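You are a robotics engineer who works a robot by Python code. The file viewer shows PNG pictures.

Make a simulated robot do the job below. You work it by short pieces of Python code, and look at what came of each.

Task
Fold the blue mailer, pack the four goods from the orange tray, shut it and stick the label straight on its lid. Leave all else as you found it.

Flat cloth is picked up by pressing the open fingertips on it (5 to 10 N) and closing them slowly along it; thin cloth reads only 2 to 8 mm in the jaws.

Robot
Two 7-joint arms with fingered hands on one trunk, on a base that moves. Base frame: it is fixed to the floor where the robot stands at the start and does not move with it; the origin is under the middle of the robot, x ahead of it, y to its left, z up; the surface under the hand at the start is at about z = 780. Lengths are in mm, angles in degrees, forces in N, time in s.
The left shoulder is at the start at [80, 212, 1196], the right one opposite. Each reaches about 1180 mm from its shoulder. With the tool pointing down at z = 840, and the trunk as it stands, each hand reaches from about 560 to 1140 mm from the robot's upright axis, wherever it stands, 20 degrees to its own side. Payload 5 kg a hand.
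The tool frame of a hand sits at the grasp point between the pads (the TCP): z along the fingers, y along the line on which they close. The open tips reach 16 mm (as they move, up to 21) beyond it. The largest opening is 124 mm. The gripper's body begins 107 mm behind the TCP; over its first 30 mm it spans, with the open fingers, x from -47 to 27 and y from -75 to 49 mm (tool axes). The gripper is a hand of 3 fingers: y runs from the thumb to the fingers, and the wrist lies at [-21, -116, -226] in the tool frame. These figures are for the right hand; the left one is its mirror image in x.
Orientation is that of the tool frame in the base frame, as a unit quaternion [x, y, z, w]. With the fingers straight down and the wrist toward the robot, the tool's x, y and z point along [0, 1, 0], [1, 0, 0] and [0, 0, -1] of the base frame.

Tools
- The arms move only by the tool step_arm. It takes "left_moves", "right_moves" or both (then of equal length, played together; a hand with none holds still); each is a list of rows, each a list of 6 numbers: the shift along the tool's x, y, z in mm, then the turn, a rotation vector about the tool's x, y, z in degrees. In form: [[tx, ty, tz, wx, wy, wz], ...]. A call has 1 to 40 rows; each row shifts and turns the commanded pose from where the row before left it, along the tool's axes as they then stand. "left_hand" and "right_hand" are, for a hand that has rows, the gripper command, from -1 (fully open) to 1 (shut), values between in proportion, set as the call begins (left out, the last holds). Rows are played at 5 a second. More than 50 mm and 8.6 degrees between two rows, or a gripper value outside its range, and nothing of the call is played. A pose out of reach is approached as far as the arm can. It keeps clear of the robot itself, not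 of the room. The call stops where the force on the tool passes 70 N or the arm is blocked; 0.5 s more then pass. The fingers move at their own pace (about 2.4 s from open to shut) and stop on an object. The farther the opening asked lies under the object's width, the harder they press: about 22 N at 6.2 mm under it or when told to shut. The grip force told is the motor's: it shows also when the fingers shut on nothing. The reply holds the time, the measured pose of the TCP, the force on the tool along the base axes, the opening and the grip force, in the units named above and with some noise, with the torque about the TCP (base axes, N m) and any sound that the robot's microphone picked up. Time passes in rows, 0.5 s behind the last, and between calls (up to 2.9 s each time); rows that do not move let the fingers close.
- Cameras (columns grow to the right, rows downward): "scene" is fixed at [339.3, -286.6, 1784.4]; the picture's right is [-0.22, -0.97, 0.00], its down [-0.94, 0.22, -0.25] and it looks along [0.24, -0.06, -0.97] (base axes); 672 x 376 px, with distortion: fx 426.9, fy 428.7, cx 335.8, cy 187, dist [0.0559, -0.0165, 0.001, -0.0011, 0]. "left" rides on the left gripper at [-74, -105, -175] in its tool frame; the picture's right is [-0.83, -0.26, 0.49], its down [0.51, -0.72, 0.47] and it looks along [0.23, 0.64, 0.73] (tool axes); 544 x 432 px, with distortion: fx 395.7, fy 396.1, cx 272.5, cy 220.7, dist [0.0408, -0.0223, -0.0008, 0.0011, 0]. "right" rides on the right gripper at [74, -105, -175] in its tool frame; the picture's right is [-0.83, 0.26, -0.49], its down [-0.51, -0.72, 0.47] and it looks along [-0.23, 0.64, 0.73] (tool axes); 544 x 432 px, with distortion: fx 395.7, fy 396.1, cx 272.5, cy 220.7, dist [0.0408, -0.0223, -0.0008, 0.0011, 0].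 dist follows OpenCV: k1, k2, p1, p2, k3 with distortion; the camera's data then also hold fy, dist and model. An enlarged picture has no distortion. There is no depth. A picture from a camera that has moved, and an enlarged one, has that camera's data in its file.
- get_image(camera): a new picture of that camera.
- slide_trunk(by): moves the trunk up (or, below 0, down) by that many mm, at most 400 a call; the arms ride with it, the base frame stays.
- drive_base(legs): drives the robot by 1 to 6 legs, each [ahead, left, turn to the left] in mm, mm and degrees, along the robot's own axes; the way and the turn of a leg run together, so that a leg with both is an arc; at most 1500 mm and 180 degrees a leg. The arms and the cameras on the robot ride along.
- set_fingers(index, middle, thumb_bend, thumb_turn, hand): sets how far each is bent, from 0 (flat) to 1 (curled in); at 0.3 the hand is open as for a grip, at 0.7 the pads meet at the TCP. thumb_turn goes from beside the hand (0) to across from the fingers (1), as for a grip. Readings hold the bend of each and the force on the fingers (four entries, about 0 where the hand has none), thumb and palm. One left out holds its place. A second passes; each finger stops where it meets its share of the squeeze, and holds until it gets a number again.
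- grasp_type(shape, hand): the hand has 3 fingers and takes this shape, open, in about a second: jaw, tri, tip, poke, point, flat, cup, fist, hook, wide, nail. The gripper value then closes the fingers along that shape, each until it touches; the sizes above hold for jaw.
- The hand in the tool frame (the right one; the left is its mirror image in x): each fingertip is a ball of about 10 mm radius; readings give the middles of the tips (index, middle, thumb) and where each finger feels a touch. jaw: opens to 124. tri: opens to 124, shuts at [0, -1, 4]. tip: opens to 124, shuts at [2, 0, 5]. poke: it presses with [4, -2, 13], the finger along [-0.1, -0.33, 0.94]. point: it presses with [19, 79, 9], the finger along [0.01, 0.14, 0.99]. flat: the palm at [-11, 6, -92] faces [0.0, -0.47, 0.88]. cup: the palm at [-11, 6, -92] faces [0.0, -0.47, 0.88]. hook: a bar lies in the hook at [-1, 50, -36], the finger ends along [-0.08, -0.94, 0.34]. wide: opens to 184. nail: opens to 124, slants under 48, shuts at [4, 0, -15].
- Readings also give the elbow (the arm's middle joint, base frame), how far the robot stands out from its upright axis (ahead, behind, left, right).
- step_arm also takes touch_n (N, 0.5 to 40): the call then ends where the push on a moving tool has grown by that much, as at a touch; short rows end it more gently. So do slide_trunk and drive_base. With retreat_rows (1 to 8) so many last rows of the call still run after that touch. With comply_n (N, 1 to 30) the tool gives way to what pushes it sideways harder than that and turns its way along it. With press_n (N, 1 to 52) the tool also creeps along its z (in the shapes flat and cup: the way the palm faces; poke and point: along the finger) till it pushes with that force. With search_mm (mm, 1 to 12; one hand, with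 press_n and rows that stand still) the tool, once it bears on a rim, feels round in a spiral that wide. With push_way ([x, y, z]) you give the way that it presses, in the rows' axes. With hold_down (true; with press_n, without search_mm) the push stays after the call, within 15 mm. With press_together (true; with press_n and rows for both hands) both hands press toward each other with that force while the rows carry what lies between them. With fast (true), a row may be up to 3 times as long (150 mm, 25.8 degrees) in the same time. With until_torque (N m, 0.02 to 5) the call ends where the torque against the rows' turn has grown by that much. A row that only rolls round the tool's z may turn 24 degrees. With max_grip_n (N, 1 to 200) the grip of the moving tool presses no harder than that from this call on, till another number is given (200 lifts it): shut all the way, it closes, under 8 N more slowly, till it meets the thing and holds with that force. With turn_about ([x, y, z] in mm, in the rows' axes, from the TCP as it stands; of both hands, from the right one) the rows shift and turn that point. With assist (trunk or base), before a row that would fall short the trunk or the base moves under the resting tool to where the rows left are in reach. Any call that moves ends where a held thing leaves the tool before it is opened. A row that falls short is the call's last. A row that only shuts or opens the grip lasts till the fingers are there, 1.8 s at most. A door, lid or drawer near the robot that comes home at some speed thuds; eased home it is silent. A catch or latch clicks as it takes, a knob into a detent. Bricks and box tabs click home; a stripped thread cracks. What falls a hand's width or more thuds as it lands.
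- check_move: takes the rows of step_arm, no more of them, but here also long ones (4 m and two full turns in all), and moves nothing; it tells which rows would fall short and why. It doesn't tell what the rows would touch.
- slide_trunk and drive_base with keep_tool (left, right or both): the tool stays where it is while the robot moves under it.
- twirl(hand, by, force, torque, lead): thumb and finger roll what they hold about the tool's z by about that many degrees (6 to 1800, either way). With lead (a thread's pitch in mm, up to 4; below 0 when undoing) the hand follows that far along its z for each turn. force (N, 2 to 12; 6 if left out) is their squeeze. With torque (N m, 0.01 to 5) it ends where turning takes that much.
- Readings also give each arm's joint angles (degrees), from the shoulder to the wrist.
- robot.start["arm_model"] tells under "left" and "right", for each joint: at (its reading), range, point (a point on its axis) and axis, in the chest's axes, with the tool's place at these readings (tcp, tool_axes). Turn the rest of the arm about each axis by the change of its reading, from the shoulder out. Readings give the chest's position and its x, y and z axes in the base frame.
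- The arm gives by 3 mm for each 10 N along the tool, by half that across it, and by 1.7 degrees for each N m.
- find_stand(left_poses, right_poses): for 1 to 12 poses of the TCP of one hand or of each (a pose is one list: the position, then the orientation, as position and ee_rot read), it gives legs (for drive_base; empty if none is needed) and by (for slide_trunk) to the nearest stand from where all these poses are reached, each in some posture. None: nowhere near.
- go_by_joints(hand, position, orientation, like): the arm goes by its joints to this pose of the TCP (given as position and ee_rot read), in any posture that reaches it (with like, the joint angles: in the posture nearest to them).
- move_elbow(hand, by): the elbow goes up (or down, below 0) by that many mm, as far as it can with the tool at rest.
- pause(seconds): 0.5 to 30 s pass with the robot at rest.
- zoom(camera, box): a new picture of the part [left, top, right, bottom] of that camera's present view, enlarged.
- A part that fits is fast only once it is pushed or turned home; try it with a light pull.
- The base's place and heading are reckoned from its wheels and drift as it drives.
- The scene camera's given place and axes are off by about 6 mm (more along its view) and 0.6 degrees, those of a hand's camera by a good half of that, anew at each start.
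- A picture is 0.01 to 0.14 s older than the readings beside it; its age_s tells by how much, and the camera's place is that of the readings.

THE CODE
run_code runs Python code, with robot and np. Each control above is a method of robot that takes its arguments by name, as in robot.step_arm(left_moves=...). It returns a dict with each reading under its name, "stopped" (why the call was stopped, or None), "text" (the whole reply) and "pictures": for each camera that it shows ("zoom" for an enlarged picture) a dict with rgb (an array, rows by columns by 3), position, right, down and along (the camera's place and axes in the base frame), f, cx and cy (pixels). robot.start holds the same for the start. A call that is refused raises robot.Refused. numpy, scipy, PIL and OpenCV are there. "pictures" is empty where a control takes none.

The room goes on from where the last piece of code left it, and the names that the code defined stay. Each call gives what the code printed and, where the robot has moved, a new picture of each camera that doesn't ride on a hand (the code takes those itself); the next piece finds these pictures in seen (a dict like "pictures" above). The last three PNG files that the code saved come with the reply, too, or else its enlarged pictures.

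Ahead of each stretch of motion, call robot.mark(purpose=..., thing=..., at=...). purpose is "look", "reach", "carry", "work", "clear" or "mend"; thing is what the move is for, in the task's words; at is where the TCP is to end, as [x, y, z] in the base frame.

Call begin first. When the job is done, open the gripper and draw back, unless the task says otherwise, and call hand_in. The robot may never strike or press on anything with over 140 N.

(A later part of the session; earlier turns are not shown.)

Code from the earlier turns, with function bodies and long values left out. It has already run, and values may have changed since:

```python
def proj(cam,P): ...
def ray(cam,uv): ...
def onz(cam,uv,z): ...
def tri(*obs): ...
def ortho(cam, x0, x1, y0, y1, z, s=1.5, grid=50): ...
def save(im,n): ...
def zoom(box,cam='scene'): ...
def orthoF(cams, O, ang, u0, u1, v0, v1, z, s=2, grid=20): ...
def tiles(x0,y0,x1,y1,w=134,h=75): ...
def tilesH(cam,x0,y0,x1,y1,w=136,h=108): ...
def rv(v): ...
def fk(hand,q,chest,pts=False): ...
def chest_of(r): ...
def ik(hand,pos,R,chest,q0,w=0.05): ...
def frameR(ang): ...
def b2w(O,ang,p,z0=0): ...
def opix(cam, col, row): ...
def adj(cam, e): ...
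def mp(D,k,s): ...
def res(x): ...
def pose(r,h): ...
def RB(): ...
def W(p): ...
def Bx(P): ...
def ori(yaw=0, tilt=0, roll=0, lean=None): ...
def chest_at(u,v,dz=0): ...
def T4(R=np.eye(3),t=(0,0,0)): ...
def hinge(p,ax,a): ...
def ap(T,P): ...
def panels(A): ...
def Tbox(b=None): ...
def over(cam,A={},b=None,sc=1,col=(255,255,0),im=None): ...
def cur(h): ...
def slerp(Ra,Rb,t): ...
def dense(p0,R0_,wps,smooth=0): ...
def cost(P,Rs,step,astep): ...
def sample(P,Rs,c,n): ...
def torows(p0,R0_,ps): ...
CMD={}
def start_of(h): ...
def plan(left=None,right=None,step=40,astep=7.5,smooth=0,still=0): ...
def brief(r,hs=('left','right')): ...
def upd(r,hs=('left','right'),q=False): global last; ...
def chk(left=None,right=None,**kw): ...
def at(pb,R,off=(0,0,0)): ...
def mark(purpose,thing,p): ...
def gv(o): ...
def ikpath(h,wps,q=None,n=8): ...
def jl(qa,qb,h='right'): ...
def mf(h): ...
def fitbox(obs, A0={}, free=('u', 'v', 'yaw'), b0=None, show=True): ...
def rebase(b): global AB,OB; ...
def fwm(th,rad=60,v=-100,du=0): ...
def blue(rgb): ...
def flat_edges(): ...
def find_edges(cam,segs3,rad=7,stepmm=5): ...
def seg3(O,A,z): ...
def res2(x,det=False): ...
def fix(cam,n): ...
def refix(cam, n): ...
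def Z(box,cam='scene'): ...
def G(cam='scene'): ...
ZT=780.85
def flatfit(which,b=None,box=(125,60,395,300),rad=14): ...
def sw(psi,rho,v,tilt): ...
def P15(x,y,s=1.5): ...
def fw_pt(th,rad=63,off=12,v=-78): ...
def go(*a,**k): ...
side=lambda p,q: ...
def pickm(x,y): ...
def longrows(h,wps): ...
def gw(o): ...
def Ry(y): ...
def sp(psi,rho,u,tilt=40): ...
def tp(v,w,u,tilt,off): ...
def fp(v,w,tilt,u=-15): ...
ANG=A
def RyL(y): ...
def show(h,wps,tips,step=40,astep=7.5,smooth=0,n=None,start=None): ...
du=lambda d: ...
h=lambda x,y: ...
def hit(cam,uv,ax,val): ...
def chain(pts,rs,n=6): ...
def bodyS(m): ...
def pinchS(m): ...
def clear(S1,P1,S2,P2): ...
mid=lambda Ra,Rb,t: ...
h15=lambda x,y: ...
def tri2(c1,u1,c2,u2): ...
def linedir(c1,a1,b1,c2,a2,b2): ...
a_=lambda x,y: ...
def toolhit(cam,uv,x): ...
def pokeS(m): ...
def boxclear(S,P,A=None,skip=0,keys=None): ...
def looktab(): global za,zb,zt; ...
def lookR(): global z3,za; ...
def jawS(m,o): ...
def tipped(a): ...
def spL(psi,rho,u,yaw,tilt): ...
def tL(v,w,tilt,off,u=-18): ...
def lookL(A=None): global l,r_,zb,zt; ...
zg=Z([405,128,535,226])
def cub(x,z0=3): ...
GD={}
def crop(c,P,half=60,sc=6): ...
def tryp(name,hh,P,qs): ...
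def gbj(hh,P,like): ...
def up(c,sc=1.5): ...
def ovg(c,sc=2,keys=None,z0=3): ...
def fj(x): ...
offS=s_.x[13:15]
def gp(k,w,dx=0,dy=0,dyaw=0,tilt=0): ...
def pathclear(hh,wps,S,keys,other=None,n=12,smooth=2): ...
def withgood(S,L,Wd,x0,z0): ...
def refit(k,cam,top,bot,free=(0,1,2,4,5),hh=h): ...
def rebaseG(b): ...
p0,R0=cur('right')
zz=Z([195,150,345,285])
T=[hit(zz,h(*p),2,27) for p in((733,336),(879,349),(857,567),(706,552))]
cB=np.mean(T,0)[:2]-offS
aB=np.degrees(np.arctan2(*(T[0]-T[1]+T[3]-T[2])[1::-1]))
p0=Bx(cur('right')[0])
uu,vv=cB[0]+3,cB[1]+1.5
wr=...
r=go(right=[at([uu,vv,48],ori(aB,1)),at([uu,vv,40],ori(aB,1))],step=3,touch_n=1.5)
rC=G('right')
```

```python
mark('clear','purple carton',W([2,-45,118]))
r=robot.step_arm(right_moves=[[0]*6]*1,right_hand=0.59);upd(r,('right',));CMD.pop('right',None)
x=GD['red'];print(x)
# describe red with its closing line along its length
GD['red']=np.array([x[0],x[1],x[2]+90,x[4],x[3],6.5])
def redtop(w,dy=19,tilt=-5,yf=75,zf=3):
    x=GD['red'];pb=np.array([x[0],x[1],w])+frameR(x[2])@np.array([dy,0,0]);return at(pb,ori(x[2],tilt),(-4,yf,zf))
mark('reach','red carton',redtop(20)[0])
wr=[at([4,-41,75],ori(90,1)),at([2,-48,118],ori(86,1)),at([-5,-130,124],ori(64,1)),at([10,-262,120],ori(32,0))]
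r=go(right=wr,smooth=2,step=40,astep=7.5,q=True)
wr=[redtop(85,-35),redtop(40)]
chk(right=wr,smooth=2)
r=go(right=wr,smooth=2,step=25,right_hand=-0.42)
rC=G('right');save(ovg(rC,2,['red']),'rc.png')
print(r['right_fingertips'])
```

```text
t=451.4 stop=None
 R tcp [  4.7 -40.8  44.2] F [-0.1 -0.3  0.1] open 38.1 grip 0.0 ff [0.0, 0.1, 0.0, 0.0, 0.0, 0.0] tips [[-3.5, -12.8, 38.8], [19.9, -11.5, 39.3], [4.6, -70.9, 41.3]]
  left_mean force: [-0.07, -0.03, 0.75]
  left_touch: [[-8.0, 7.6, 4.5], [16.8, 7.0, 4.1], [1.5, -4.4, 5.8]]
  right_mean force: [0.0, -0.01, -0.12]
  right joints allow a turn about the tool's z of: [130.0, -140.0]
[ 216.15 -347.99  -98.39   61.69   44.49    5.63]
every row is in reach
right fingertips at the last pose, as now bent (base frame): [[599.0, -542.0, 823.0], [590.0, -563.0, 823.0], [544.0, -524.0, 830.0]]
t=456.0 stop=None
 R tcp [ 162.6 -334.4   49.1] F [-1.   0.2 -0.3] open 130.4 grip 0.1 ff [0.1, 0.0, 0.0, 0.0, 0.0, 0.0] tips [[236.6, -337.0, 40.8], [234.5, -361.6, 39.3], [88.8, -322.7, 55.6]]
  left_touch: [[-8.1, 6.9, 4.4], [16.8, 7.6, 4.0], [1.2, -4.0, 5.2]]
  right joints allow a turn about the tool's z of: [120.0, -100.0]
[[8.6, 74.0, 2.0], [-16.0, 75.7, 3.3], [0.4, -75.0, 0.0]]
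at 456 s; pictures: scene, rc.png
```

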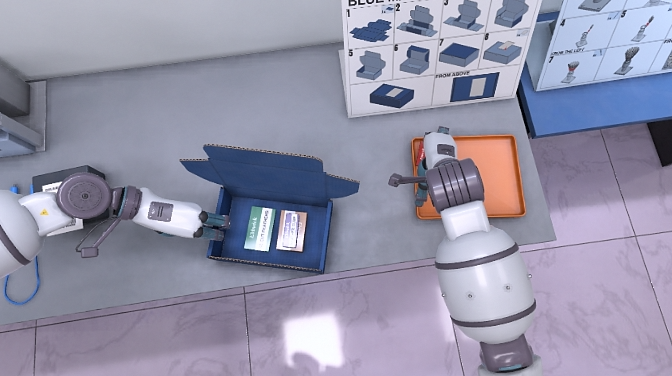

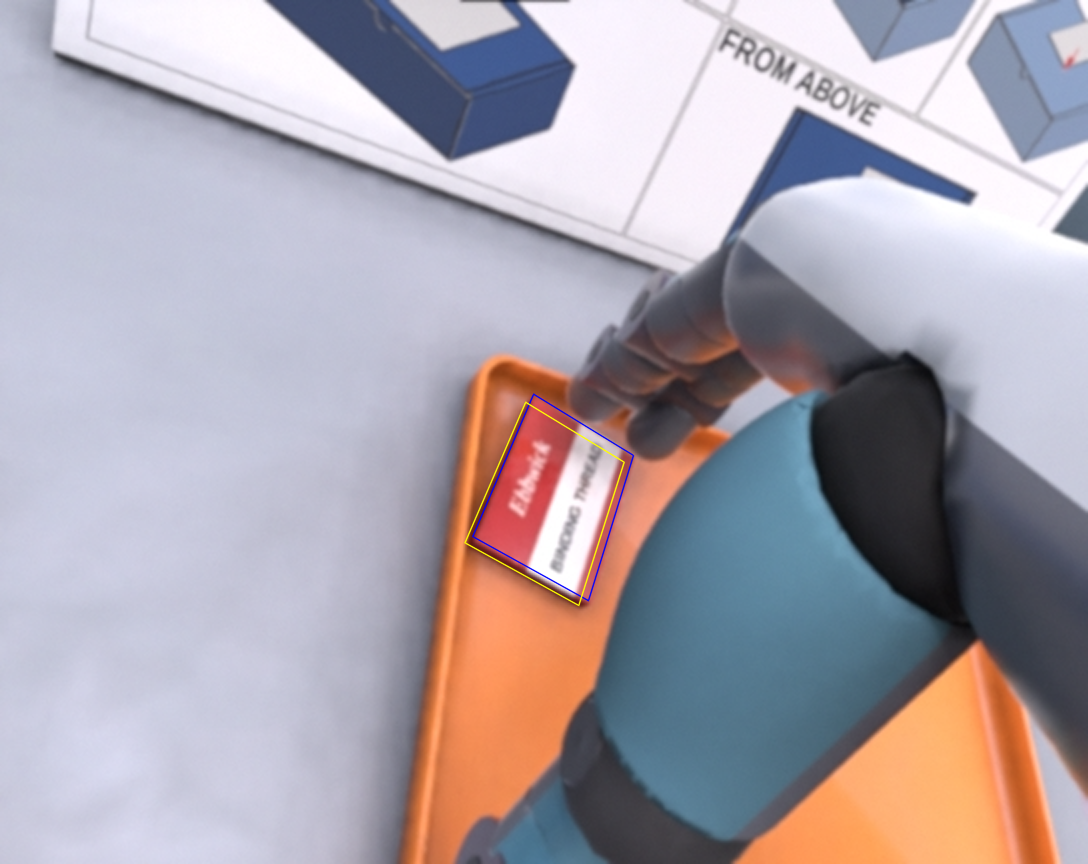

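```python
CMD.pop('right',None)
r=go(right=[redtop(28),redtop(15)],step=4,touch_n=2.0)
CMD.pop('right',None);p0,R0=cur('right')
d=RB()@np.array([-27,-18,0.])
mark('work','red carton: draw it out of the tray corner',p0+d)
r=go(right=[(p0+[0,0,-0.5],R0),(p0+d+[0,0,-0.5],R0)],step=4,press_n=3)
rC=G('right');save(ovg(rC,2,['red']),'rc.png')
```

```text
t=458.0 stop=stopped in row 7 (right hand): the force on the tool changed by as much as was asked; the commanded pose now lies on the row's line, as far along as the tool got
 R tcp [ 160.5 -337.7   31.4] F [-0.4 -0.1  0.1] open 130.5 grip 0.2 ff [0.0, 0.1, 0.0, 0.0, 0.0, 0.0] tips [[234.6, -339.6, 23.0], [232.6, -364.2, 21.6], [86.6, -326.7, 38.0]]
  left_touch: [[-8.2, 6.8, 4.7], [17.6, 7.9, 4.0], [0.8, -3.8, 4.4]]
  right joints allow a turn about the tool's z of: [120.0, -90.0]
  stopped in row 7 (right hand): the force on the tool changed by as much as was asked; the commanded pose now lies on the row's line, as far along as the tool got
t=460.3 stop=None
 R tcp [ 134.3 -354.1   29.4] F [0.5 0.2 3. ] open 130.9 grip 0.0 ff [0.0, 2.7, 0.1, 0.1, 0.0, 0.1] tips [[208.4, -356.1, 21.7], [206.0, -379.3, 20.1], [60.4, -343.1, 35.3]]
  left_touch: [[-8.1, 6.8, 4.0], [17.0, 7.2, 3.6], [0.9, -3.6, 4.9]]
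  right_touch: [None, [-11.3, 77.8, 14.0], None]
  right joints allow a turn about the tool's z of: [140.0, -110.0]
at 460 s; pictures: scene, rc.png
```

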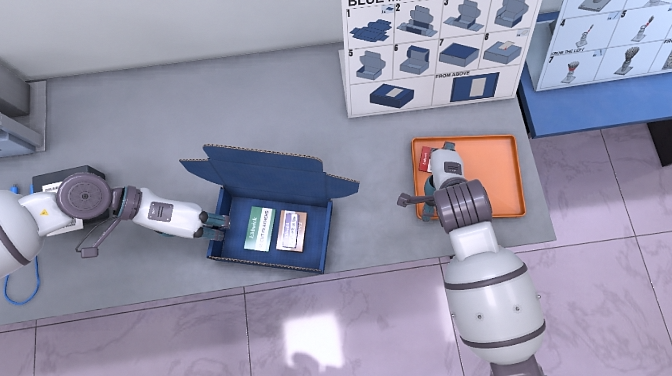

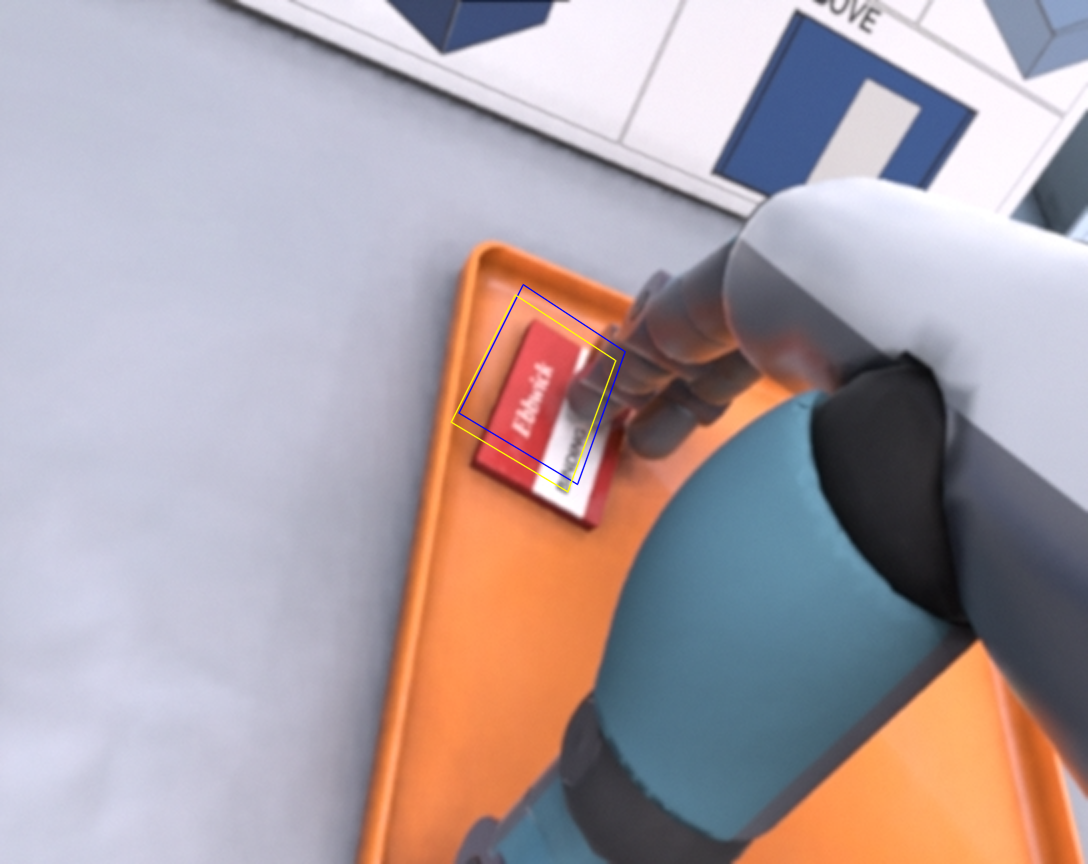

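```python
GD['red'][:2]+=[-13,-9]
refit('red',rC,{0:(534,320),3:(477,459),2:(597,522)},{3:(471,465),2:(590,531)},free=(0,1,2))
print([Bx(p)[:2].round(0).tolist() for p in cub(GD['red'])[0]])
for wz in(15,18,21):
    print(wz,'far rim inner top',[hit(rC,h(*p),2,wz)[:2].tolist() for p in((510,256),(560,278),(620,305),(770,385))],'left',[hit(rC,h(*p),2,wz)[:2].tolist() for p in((474,290),(452,440),(420,620))],'outer far',[hit(rC,h(*p),2,wz)[:2].tolist() for p in((520,248),(625,294))])
    print('   old scene',[(Bx(np.r_[zg['position']+ray(zg,h(*p))*((ZT+wz-zg['position'][2])/ray(zg,h(*p))[2])])[:2]-offS).round(1).tolist() for p in((300,83),(500,78))])
print('floor edge',[hit(rC,h(*p),2,3)[:2].tolist() for p in((510,283),(560,305),(600,325))])
zr=Z([200,100,360,280],'right');save(ovg(zr,2,['red']),'zr.png')
```

```text
red [ 203.2 -357.    -8.4   44.5   61.7    6.5] -> [ 204.9 -356.7   -6.2   44.5   61.7    6.5] 0.7
[[238.0, -338.0], [233.0, -382.0], [172.0, -375.0], [177.0, -331.0]]
15 far rim inner top [[253.6, -321.8], [255.6, -341.5], [257.7, -366.7], [257.2, -436.9]] left [[232.0, -313.4], [175.4, -320.6], [121.3, -326.1]] outer far [[259.4, -324.5], [264.0, -367.9]]
   old scene [[254.5, -330.2], [261.7, -392.9]]
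18 far rim inner top [[250.6, -321.1], [252.5, -340.5], [254.6, -365.2], [254.1, -434.4]] left [[229.3, -312.8], [173.5, -319.9], [120.3, -325.3]] outer far [[256.3, -323.7], [260.8, -366.4]]
   old scene [[253.3, -329.7], [260.5, -392.2]]
21 far rim inner top [[247.5, -320.3], [249.4, -339.5], [251.4, -363.8], [250.9, -431.9]] left [[226.6, -312.2], [171.7, -319.2], [119.3, -324.5]] outer far [[253.1, -322.9], [257.6, -365.0]]
   old scene [[252.1, -329.1], [259.3, -391.5]]
floor edge [[253.8, -327.6], [255.5, -348.2], [255.8, -365.7]]
at 460 s; pictures: zr.png
```

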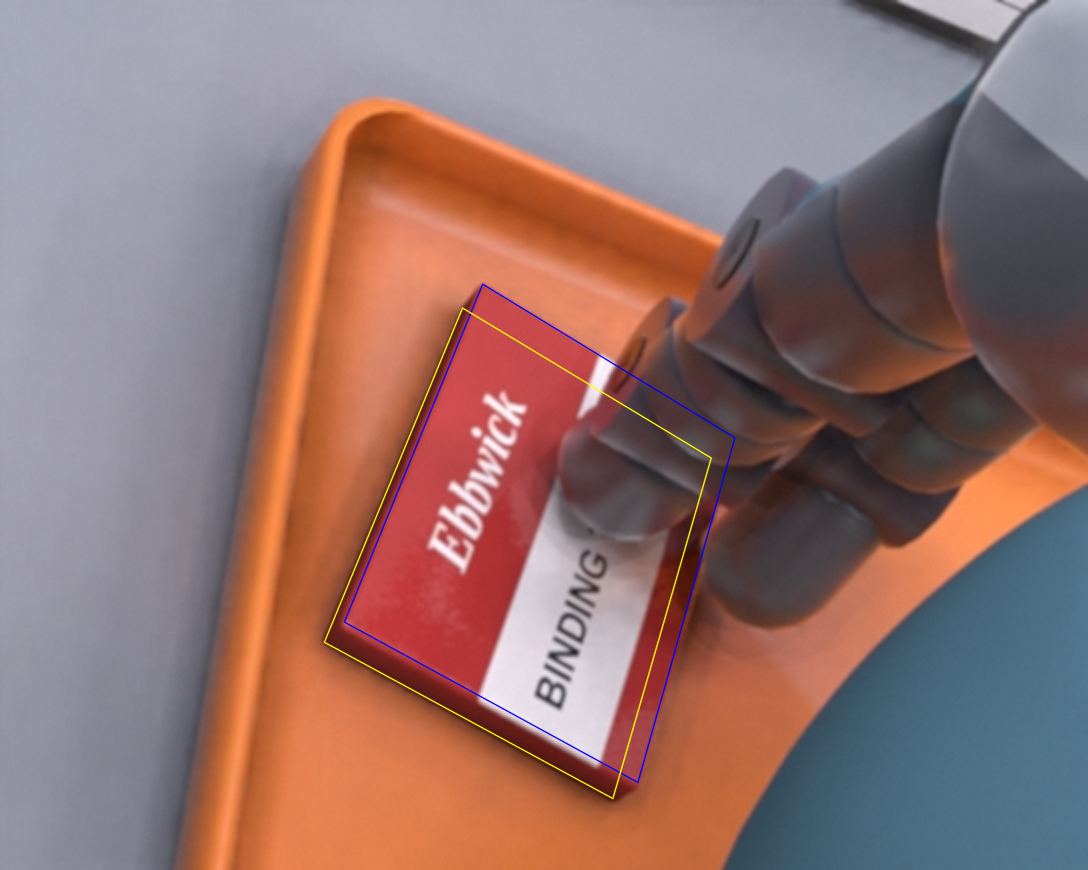

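```python
CMD.pop('right',None);p0,R0=cur('right')
mark('reach','red carton',gp('red',20)[0])
wr=[(p0+RB()@np.array([8,0,14.]),R0),gp('red',44,0,-22,0,-1),gp('red',36,0,-3,0,1.2)]
r=go(right=wr,smooth=2,step=12,right_hand=0.28)
rC=G('right');save(ovg(rC,2,['red']),'rc.png');print(r['right_fingertips'])
```

```text
t=462.2 stop=None
 R tcp [ 201.9 -357.2   35.4] F [0.4 0.  0.1] open 66.1 grip 0.0 ff [0.1, 0.0, 0.1, 0.1, 0.1, 0.0] tips [[244.4, -354.5, 30.7], [241.8, -376.7, 30.8], [157.0, -352.2, 30.5]]
  left_touch: [[-8.3, 6.7, 5.0], [17.6, 7.2, 4.0], [0.8, -3.1, 4.7]]
  right joints allow a turn about the tool's z of: [120.0, -80.0]
[[7.4, 41.9, 5.1], [-15.0, 41.7, 5.0], [0.0, -45.3, 4.4]]
at 462 s; pictures: scene, rc.png
```

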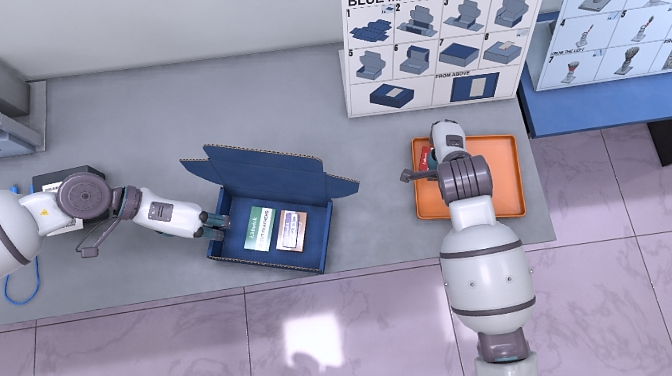

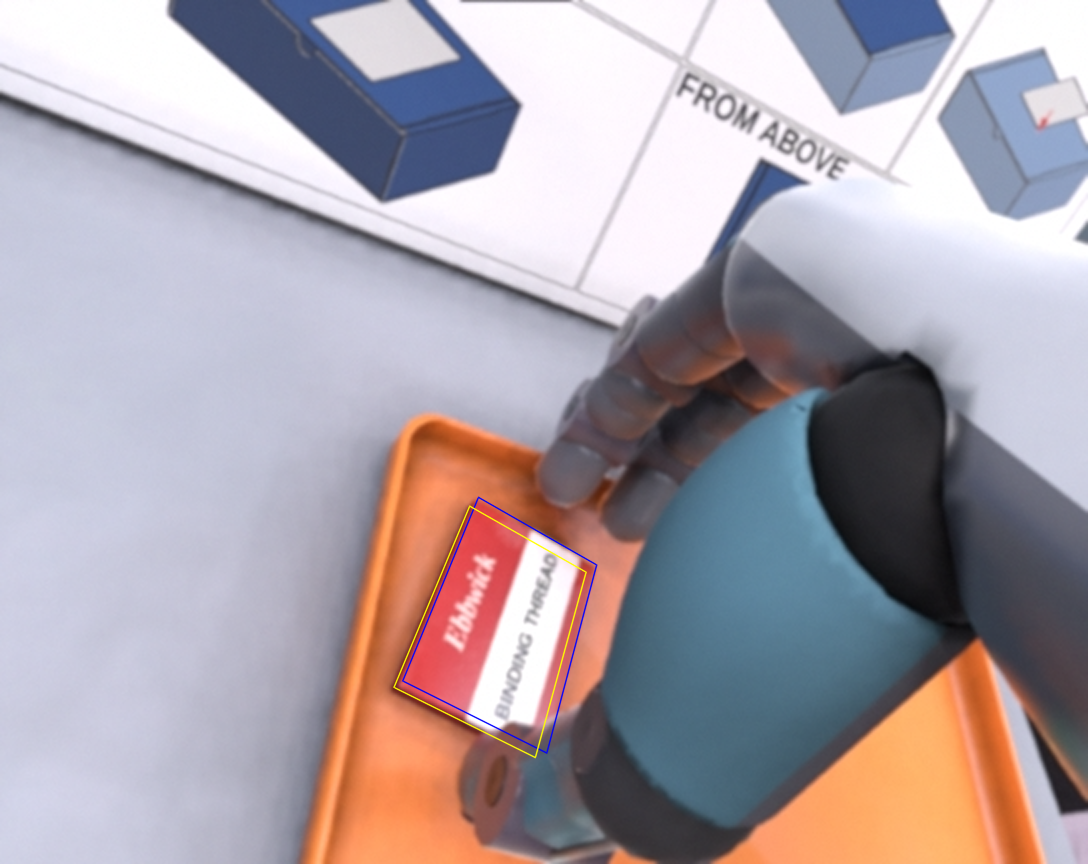

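```python
r=go(right=[gp('red',16,0,-3,0,0.8)],step=3,touch_n=2.5)
rC=G('right');save(ovg(rC,2,['red']),'rc.png');print(r['right_fingertips'])
```

```text
t=464.2 stop=stopped in row 7 (right hand): the force on the tool changed by as much as was asked; the commanded pose now lies on the row's line, as far along as the tool got
 R tcp [ 201.5 -358.    18.6] F [-0.3  0.5  0.1] open 65.9 grip 0.1 ff [0.0, 0.1, 0.0, 0.1, 0.4, 0.0] tips [[244.9, -354.5, 14.3], [242.8, -377.9, 14.1], [158.2, -352.6, 15.0]]
  left_touch: [[-8.8, 6.8, 4.2], [17.5, 6.6, 4.2], [0.7, -4.1, 4.6]]
  right_touch: [None, None, [4.8, -50.2, 15.9]]
  right joints allow a turn about the tool's z of: [110.0, -80.0]
  stopped in row 7 (right hand): the force on the tool changed by as much as was asked; the commanded pose now lies on the row's line, as far along as the tool got
[[8.2, 42.7, 4.8], [-15.3, 43.2, 5.0], [0.5, -43.7, 3.2]]
at 464 s; pictures: scene, rc.png
```

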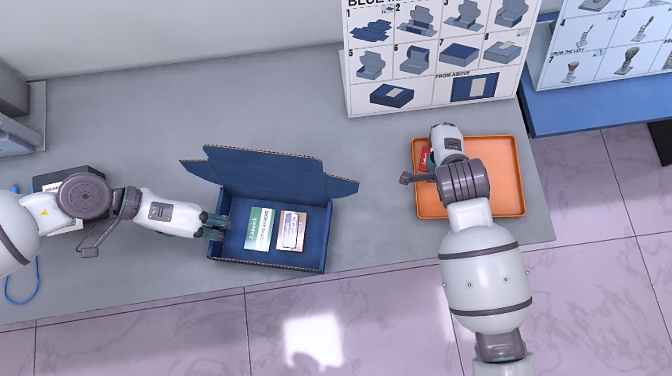

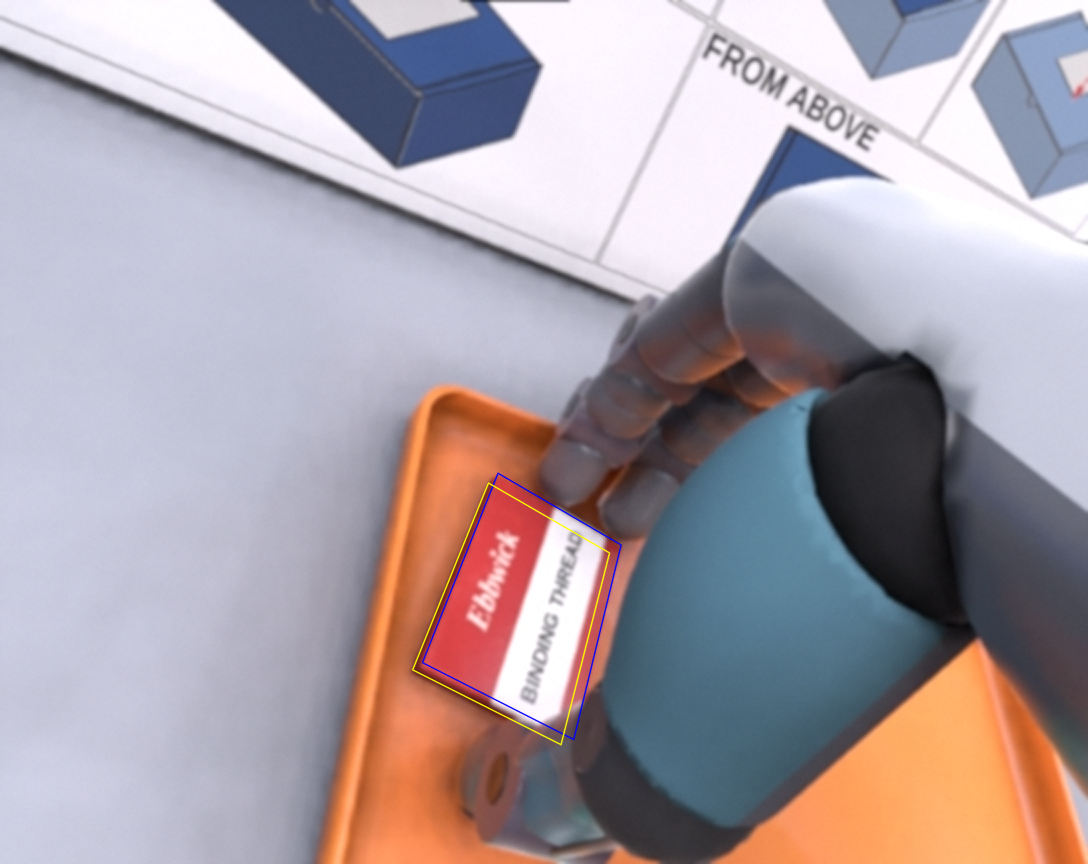

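```python
r=robot.step_arm(right_moves=[[0]*6]*5,right_hand=1.0,max_grip_n=5,press_n=3);CMD.pop('right',None);upd(r,('right',));print(r['right_fingertips'])
rC=G('right');save(ovg(rC,2,['red']),'rc.png')
```

```text
t=466.2 stop=None
 R tcp [ 201.4 -358.    19. ] F [-0.4 -0.1  1.8] open 54.2 grip 5.4 ff [1.9, 1.7, 0.1, 0.0, 3.9, 0.0] tips [[238.1, -353.8, 14.3], [235.5, -376.8, 14.2], [163.0, -353.6, 15.2]]
  left_mean force: [0.02, -0.19, 0.05]
  left_touch: [[-10.1, 7.6, 4.7], [16.9, 6.9, 3.8], [1.4, -4.0, 5.5]]
  right_mean force: [-0.52, 0.3, 3.45]
  right_touch: [[7.7, 30.7, 10.1], [-15.6, 29.8, 10.2], [0.3, -32.5, 8.9]]
  right joints allow a turn about the tool's z of: [110.0, -80.0]
[[8.3, 36.0, 5.1], [-14.9, 36.0, 5.2], [0.2, -38.7, 3.5]]
at 466 s; pictures: scene, rc.png
```

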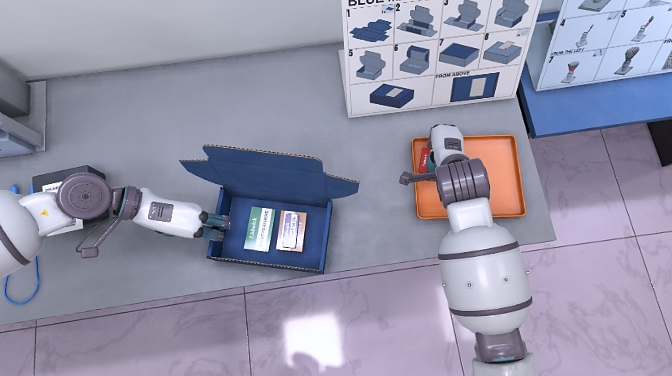

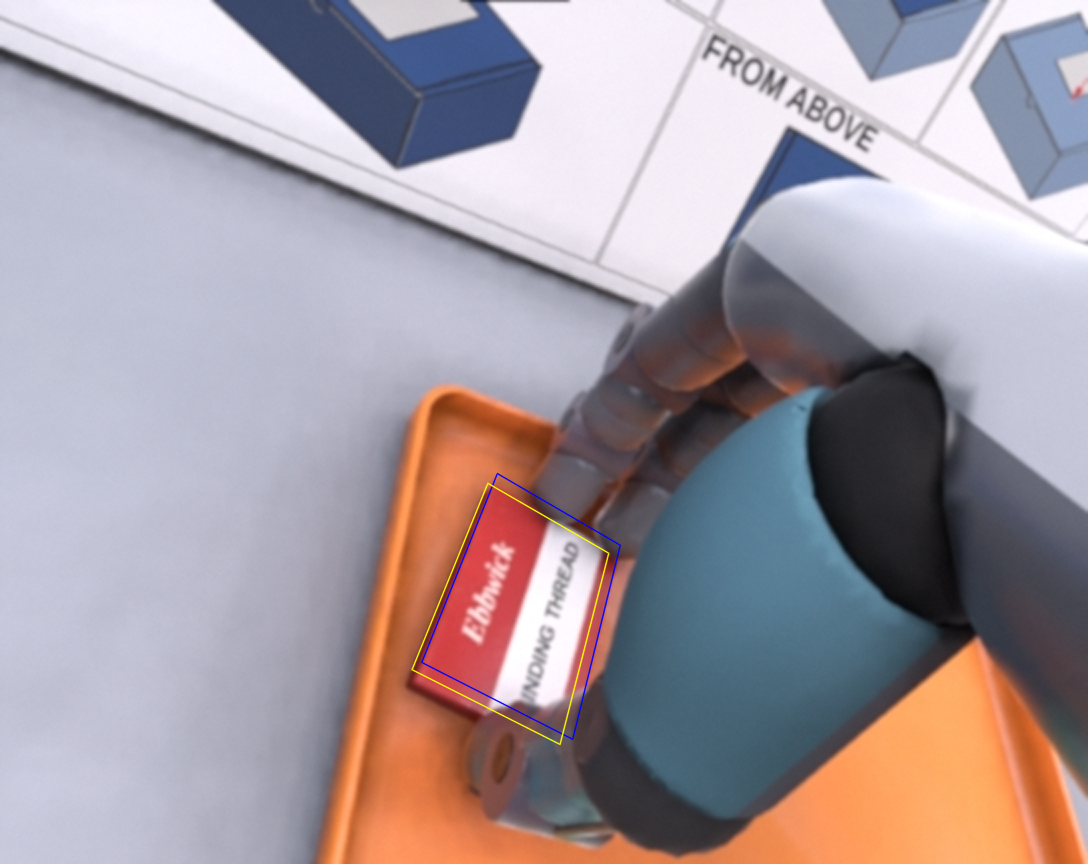

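```python
mark('carry','red carton into the blue mailer',W([0,35,28]))
p0,R0=cur('right')
r=go(right=[(p0+[0,0,22],R0)],step=6);print(r['right_fingertips'])
rC=G('right');save(ovg(rC,2,['red']),'rc.png')
zz=Z([195,150,345,285]);save(over(zz,ANG,sc=2),'zz.png')
```

```text
t=467.3 stop=stopped in row 4 (right hand): the held thing left the tool; the commanded pose is now the measured one
 R tcp [ 202.4 -357.4   29.2] F [-0.8  0.9 -0.8] open 36.9 grip 0.0 ff [0.0, 0.1, 0.0, 0.0, 0.0, 0.0] tips [[231.2, -353.0, 24.6], [227.5, -374.9, 24.3], [172.4, -354.6, 24.8]]
  left_touch: [[-7.8, 6.1, 3.8], [16.7, 6.6, 4.2], [1.2, -3.9, 5.4]]
  right joints allow a turn about the tool's z of: [110.0, -80.0]
  stopped in row 4 (right hand): the held thing left the tool; the commanded pose is now the measured one
[[7.5, 28.1, 4.9], [-14.7, 26.8, 5.2], [-0.6, -30.2, 4.2]]
at 468 s; pictures: scene, rc.png, zz.png
```

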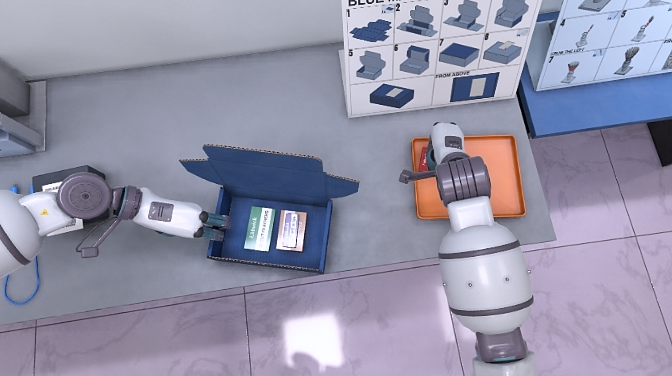

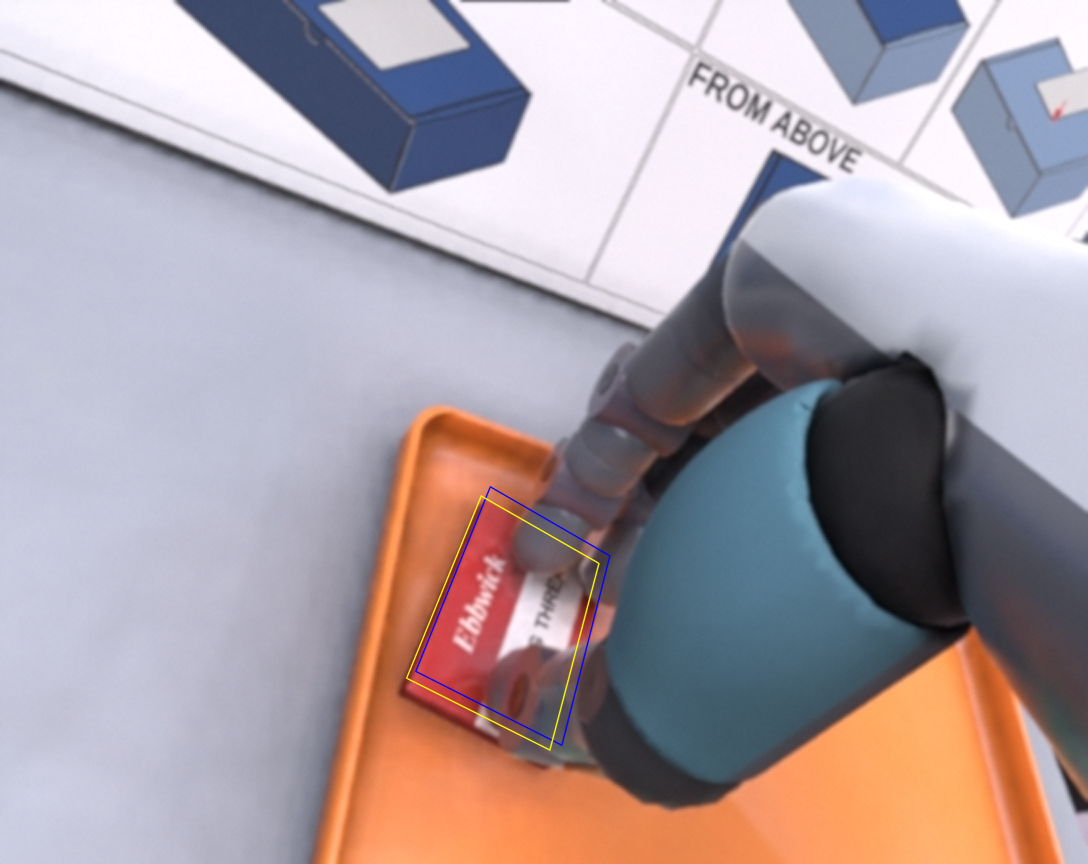

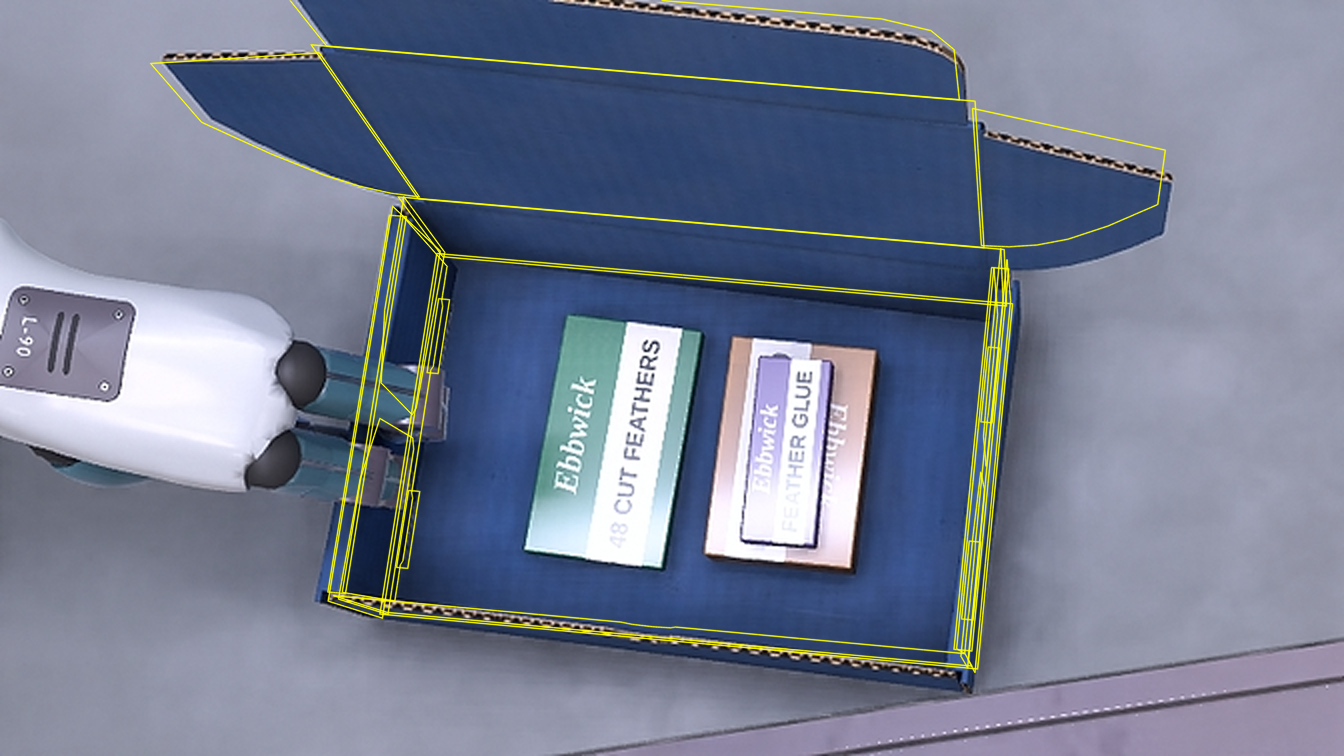

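```python
refit('red',rC,{0:(476,501),3:(406,684)},{3:(400,693),2:(540,767)},free=(0,1,2))
CMD.pop('right',None)
mark('mend','red carton: slide it to the middle of the tray',W([165,-410,19]))
r=go(right=[gp('red',30,0,-1,0,0.8)],step=4,still=2,right_hand=0.26,q=True)
r=go(right=[gp('red',16.5,0,-1,0,0.8)],step=3,touch_n=2.5);print(r['right_fingertips'])
rC=G('right');save(ovg(rC,2,['red']),'rc.png')
```

```text
red [ 204.9 -356.7   -6.2   44.5   61.7    6.5] -> [ 200.3 -355.    -5.7   44.5   61.7    6.5] 1.5
t=471.3 stop=stopped in row 5 (right hand): the force on the tool changed by as much as was asked; the commanded pose now lies on the row's line, as far along as the tool got
 R tcp [ 199.5 -353.2   20.2] F [0.9 0.4 1. ] open 67.6 grip 0.1 ff [0.0, 0.0, 0.0, 0.0, 0.5, 0.0] tips [[243.7, -349.4, 15.6], [241.7, -372.4, 15.6], [154.5, -348.2, 16.1]]
  left_touch: [[-7.1, 7.6, 4.7], [16.3, 7.5, 3.2], [1.3, -4.4, 5.2]]
  right_touch: [None, None, [5.0, -51.0, 15.8]]
  right joints allow a turn about the tool's z of: [120.0, -80.0]
  stopped in row 5 (right hand): the force on the tool changed by as much as was asked; the commanded pose now lies on the row's line, as far along as the tool got
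[[8.2, 43.6, 5.0], [-14.9, 43.9, 5.0], [0.4, -45.3, 3.8]]
at 471 s; pictures: scene, rc.png
```

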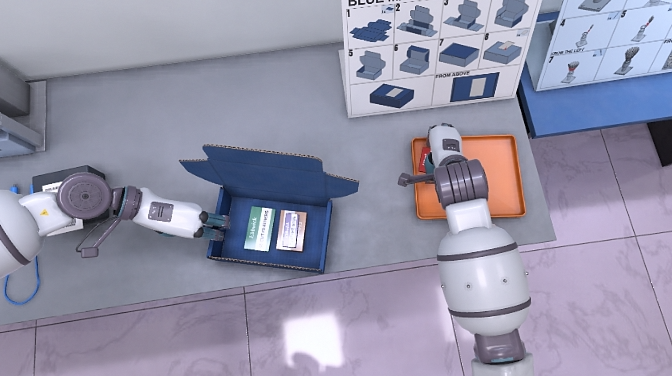

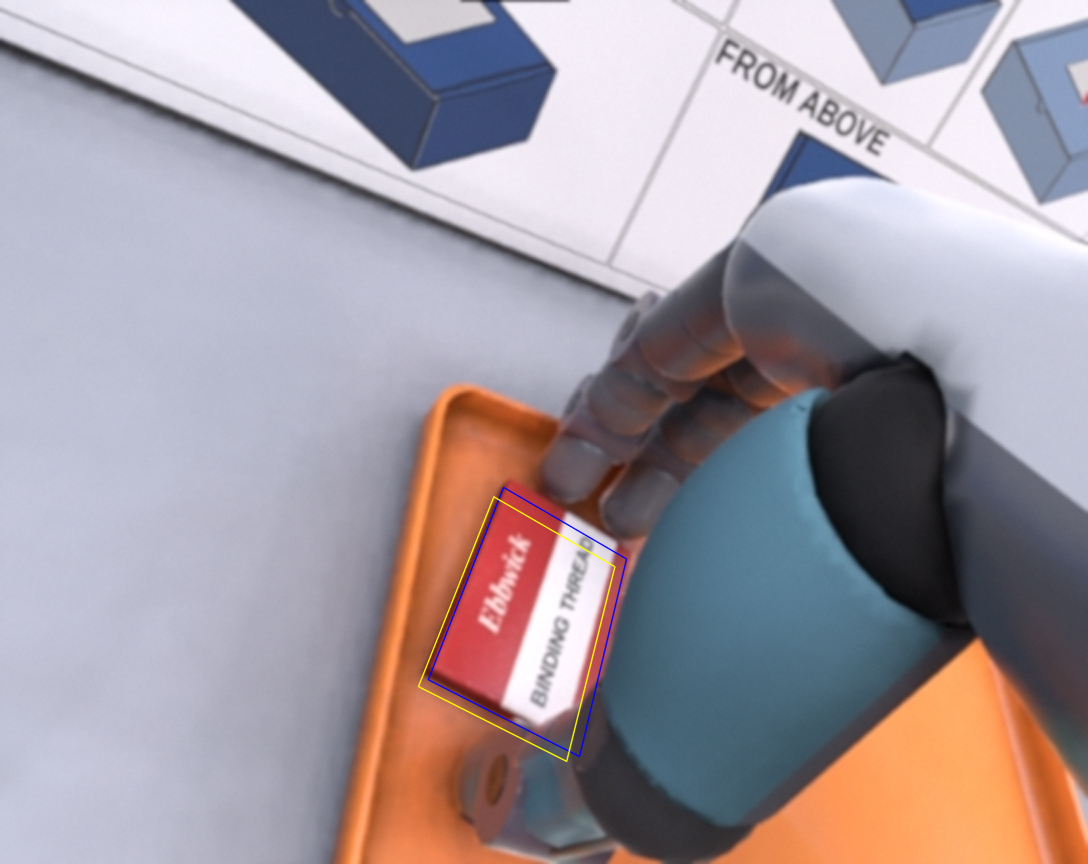

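```python
CMD.pop('right',None)
r=robot.step_arm(right_moves=[[0]*6]*3,right_hand=1.0,max_grip_n=3);upd(r,('right',))
p0=Bx(cur('right')[0])
wr=[at([188,-368,p0[2]],ori(5,0.8)),at([163,-405,p0[2]],ori(45,0.8))]
chk(right=wr)
r=go(right=wr,smooth=2,step=7,astep=5,press_n=1.5)
rC=G('right');save(up(rC,2),'rc.png')
```

```text
t=472.9 stop=None
 R tcp [ 199.5 -353.3   20.8] F [ 0.3 -0.1  0.4] open 52.6 grip 3.2 ff [1.0, 0.5, 0.0, 0.1, 1.4, 0.1] tips [[235.7, -348.6, 16.1], [232.9, -372.0, 15.8], [161.5, -349.1, 18.1]]
  left_mean force: [-0.35, 0.09, 0.11]
  left_touch: [[-8.5, 7.0, 4.1], [17.1, 6.6, 3.5], [1.1, -4.2, 5.2]]
  right_mean force: [-0.24, 0.05, 0.88]
  right_touch: [[9.0, 28.0, 10.4], [-15.4, 27.8, 9.9], [-0.2, -34.1, 10.2]]
  right joints allow a turn about the tool's z of: [120.0, -80.0]
every row is in reach
right fingertips at the last pose, as now bent (base frame): [[578.0, -581.0, 796.0], [589.0, -601.0, 796.0], [517.0, -621.0, 797.0]]
t=475.5 stop=None
 R tcp [ 162.1 -405.9   20.9] F [-0.6 -0.1  2. ] open 46.4 grip 2.8 ff [1.3, 0.6, 0.1, 0.1, 0.9, 0.0] tips [[178.2, -378.9, 17.6], [193.6, -395.3, 17.6], [138.4, -429.2, 16.7]]
  left_touch: [[-8.6, 7.5, 4.1], [17.1, 6.6, 4.9], [0.4, -3.9, 5.3]]
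  right_touch: [[9.5, 28.3, 11.8], [-14.9, 27.9, 11.9], [-4.0, -33.9, 13.5]]
  right joints allow a turn about the tool's z of: [180.0, -40.0]
at 476 s; pictures: scene, rc.png
```

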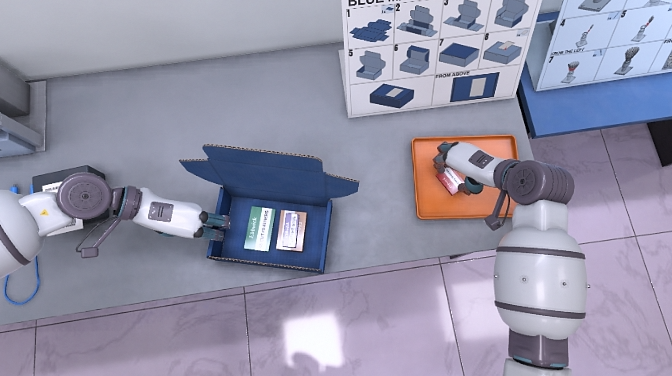

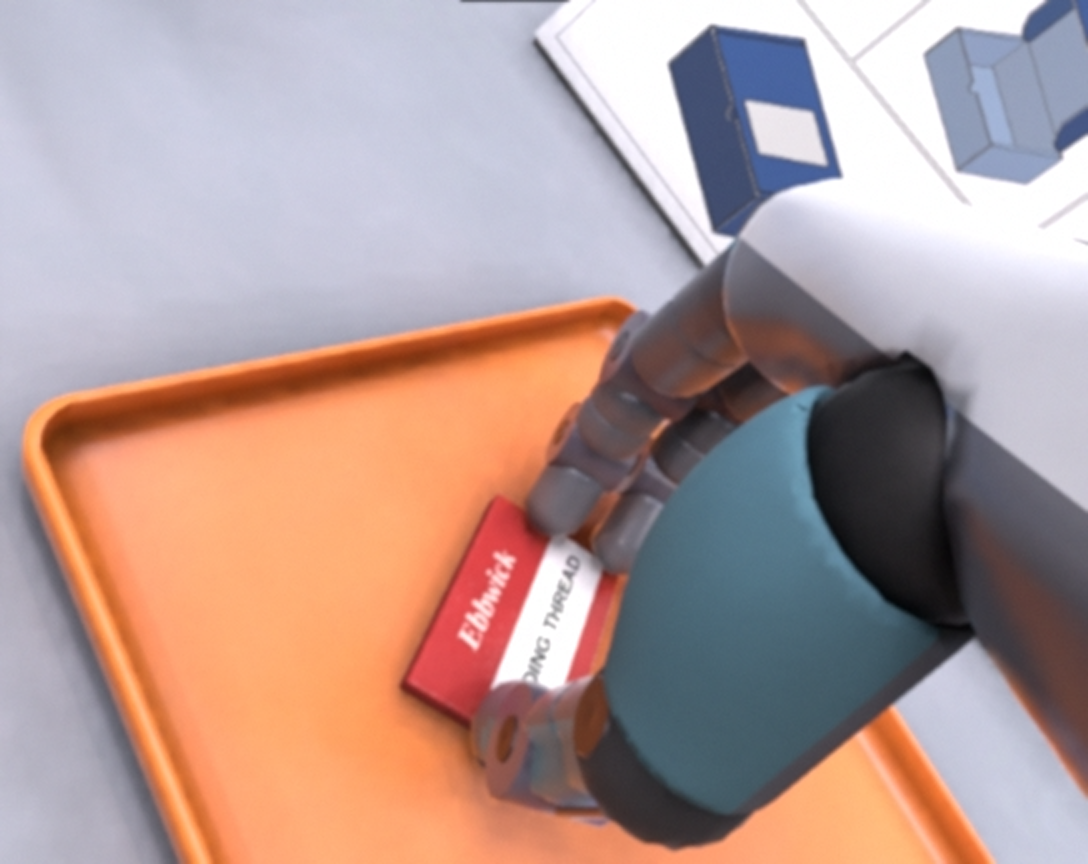

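```python
GD['red'][:3]=[160,-408,45]
refit('red',rC,{0:(497,497),3:(406,681)},{3:(401,689)},free=(0,1,2))
x=GD['red'];GD['red']=np.array([x[0],x[1],x[2]-90,x[4],x[3],7.0])
CMD.pop('right',None);p0,R0=cur('right')
mark('reach','red carton',gp('red',20)[0])
wr=[(p0+[0,0,2],R0),(p0+[0,0,16],R0),gp('red',46,0,0,60),gp('red',48)]
chk(right=wr)
r=go(right=wr,smooth=2,step=6,astep=8.4,right_hand=0.15,q=True)
r=robot.grasp_type(shape='nail',hand='right');upd(r,('right',));print(r['right_fingertips'])
r=robot.step_arm(right_moves=[[0]*6],right_hand=gv(54));upd(r,('right',));print(r['right_fingertips'],r['right_bend'])
rC=G('right');save(ovg(rC,2,['red']),'rc.png')
```

```text
red [ 160.  -408.    45.    44.5   61.7    6.5] -> [ 158.5 -407.4   41.8   44.5   61.7    6.5] 1.0
every row is in reach
right fingertips at the last pose, as now bent (base frame): [[566.0, -629.0, 825.0], [545.0, -638.0, 825.0], [534.0, -574.0, 826.0]]
  !! right off by [ 0.  -0.1  2.8], 0.6 deg
t=479.7 stop=None
 R tcp [ 158.5 -407.3   50.6] F [ 0.3 -0.7 -0.3] open 118.4 grip 0.0 ff [0.0, 0.0, 0.1, 0.0, 0.0, 0.1] tips [[205.4, -459.9, 47.1], [145.8, -413.1, 101.9], [109.8, -353.5, 49.2]]
  left_touch: [[-7.7, 6.6, 4.0], [17.3, 6.3, 4.1], [1.0, -3.4, 5.1]]
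[[-0.2, 70.5, 3.0], [-13.7, -4.6, -51.1], [-0.3, -72.5, 2.0]]
t=481.5 stop=None
 R tcp [ 158.5 -407.3   50.6] F [ 0.4 -0.1  0.6] open 54.6 grip 0.0 ff [0.0, 0.1, 0.0, 0.1, 0.1, 0.0] tips [[185.1, -432.9, 59.2], [146.7, -413.6, 107.4], [135.1, -378.7, 61.8]]
  left_mean force: [-0.19, -0.07, 0.02]
  left_touch: [[-8.0, 6.7, 4.4], [17.1, 6.8, 3.7], [1.3, -3.9, 5.3]]
  right_mean force: [0.03, -0.08, 0.03]
  right joints allow a turn about the tool's z of: [90.0, -130.0]
[[2.6, 36.7, -8.9], [-13.4, -3.7, -56.6], [1.6, -37.0, -10.8]] [0.59, 0.93, 0.43, 1.0]
at 481 s; pictures: scene, rc.png
```

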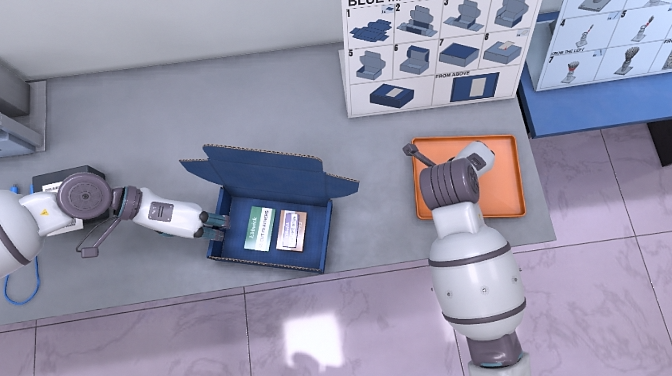

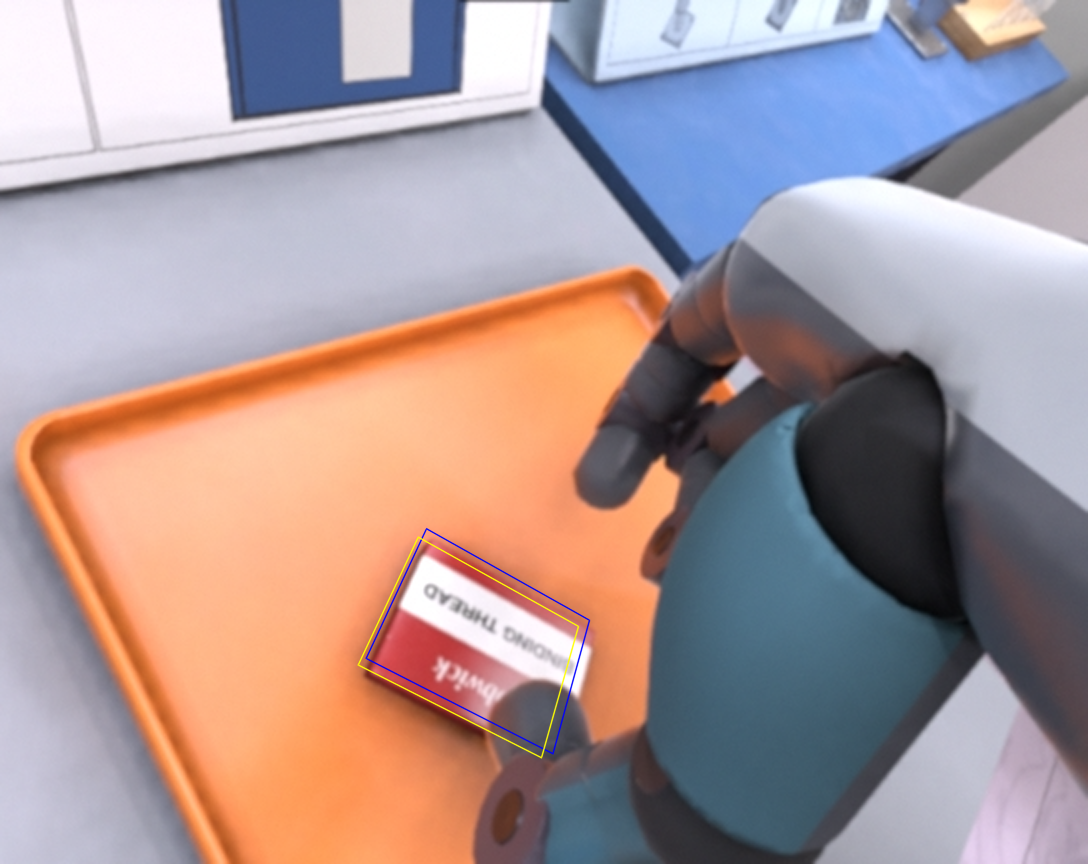

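```python
refit('red',rC,{0:(429,545),3:(373,668),1:(596,632)},{3:(366,674)},free=(0,1,2))
CMD.pop('right',None)
r=go(right=[gp('red',14,-2.5,0,0,1.2)],step=8,still=1,right_hand=gv(48.5));print(r['right_fingertips'],r['right_bend'])
rC=G('right');save(ovg(rC,2,['red']),'rc.png')
```

```text
red [ 158.5 -407.4  -48.2   61.7   44.5    7. ] -> [ 154.4 -407.8  -48.6   61.7   44.5    7. ] 1.7
  !! right off by [ 1.   0.8 -2.2], 0.4 deg
t=482.9 stop=None
 R tcp [ 153.6 -408.7   11.8] F [ 0.  -0.7 -0.4] open 49.2 grip 0.0 ff [0.0, 0.0, 0.0, 0.0, 0.0, 0.0] tips [[177.8, -431.9, 25.7], [140.1, -414.1, 68.2], [130.9, -381.5, 27.0]]
  left_touch: [[-7.4, 6.6, 4.5], [17.4, 6.0, 4.0], [1.2, -3.2, 4.8]]
  right joints allow a turn about the tool's z of: [90.0, -140.0]
[[2.9, 33.7, -13.3], [-13.4, -3.7, -56.6], [1.0, -35.1, -15.9]] [0.64, 0.93, 0.44, 1.0]
at 483 s; pictures: scene, rc.png
```

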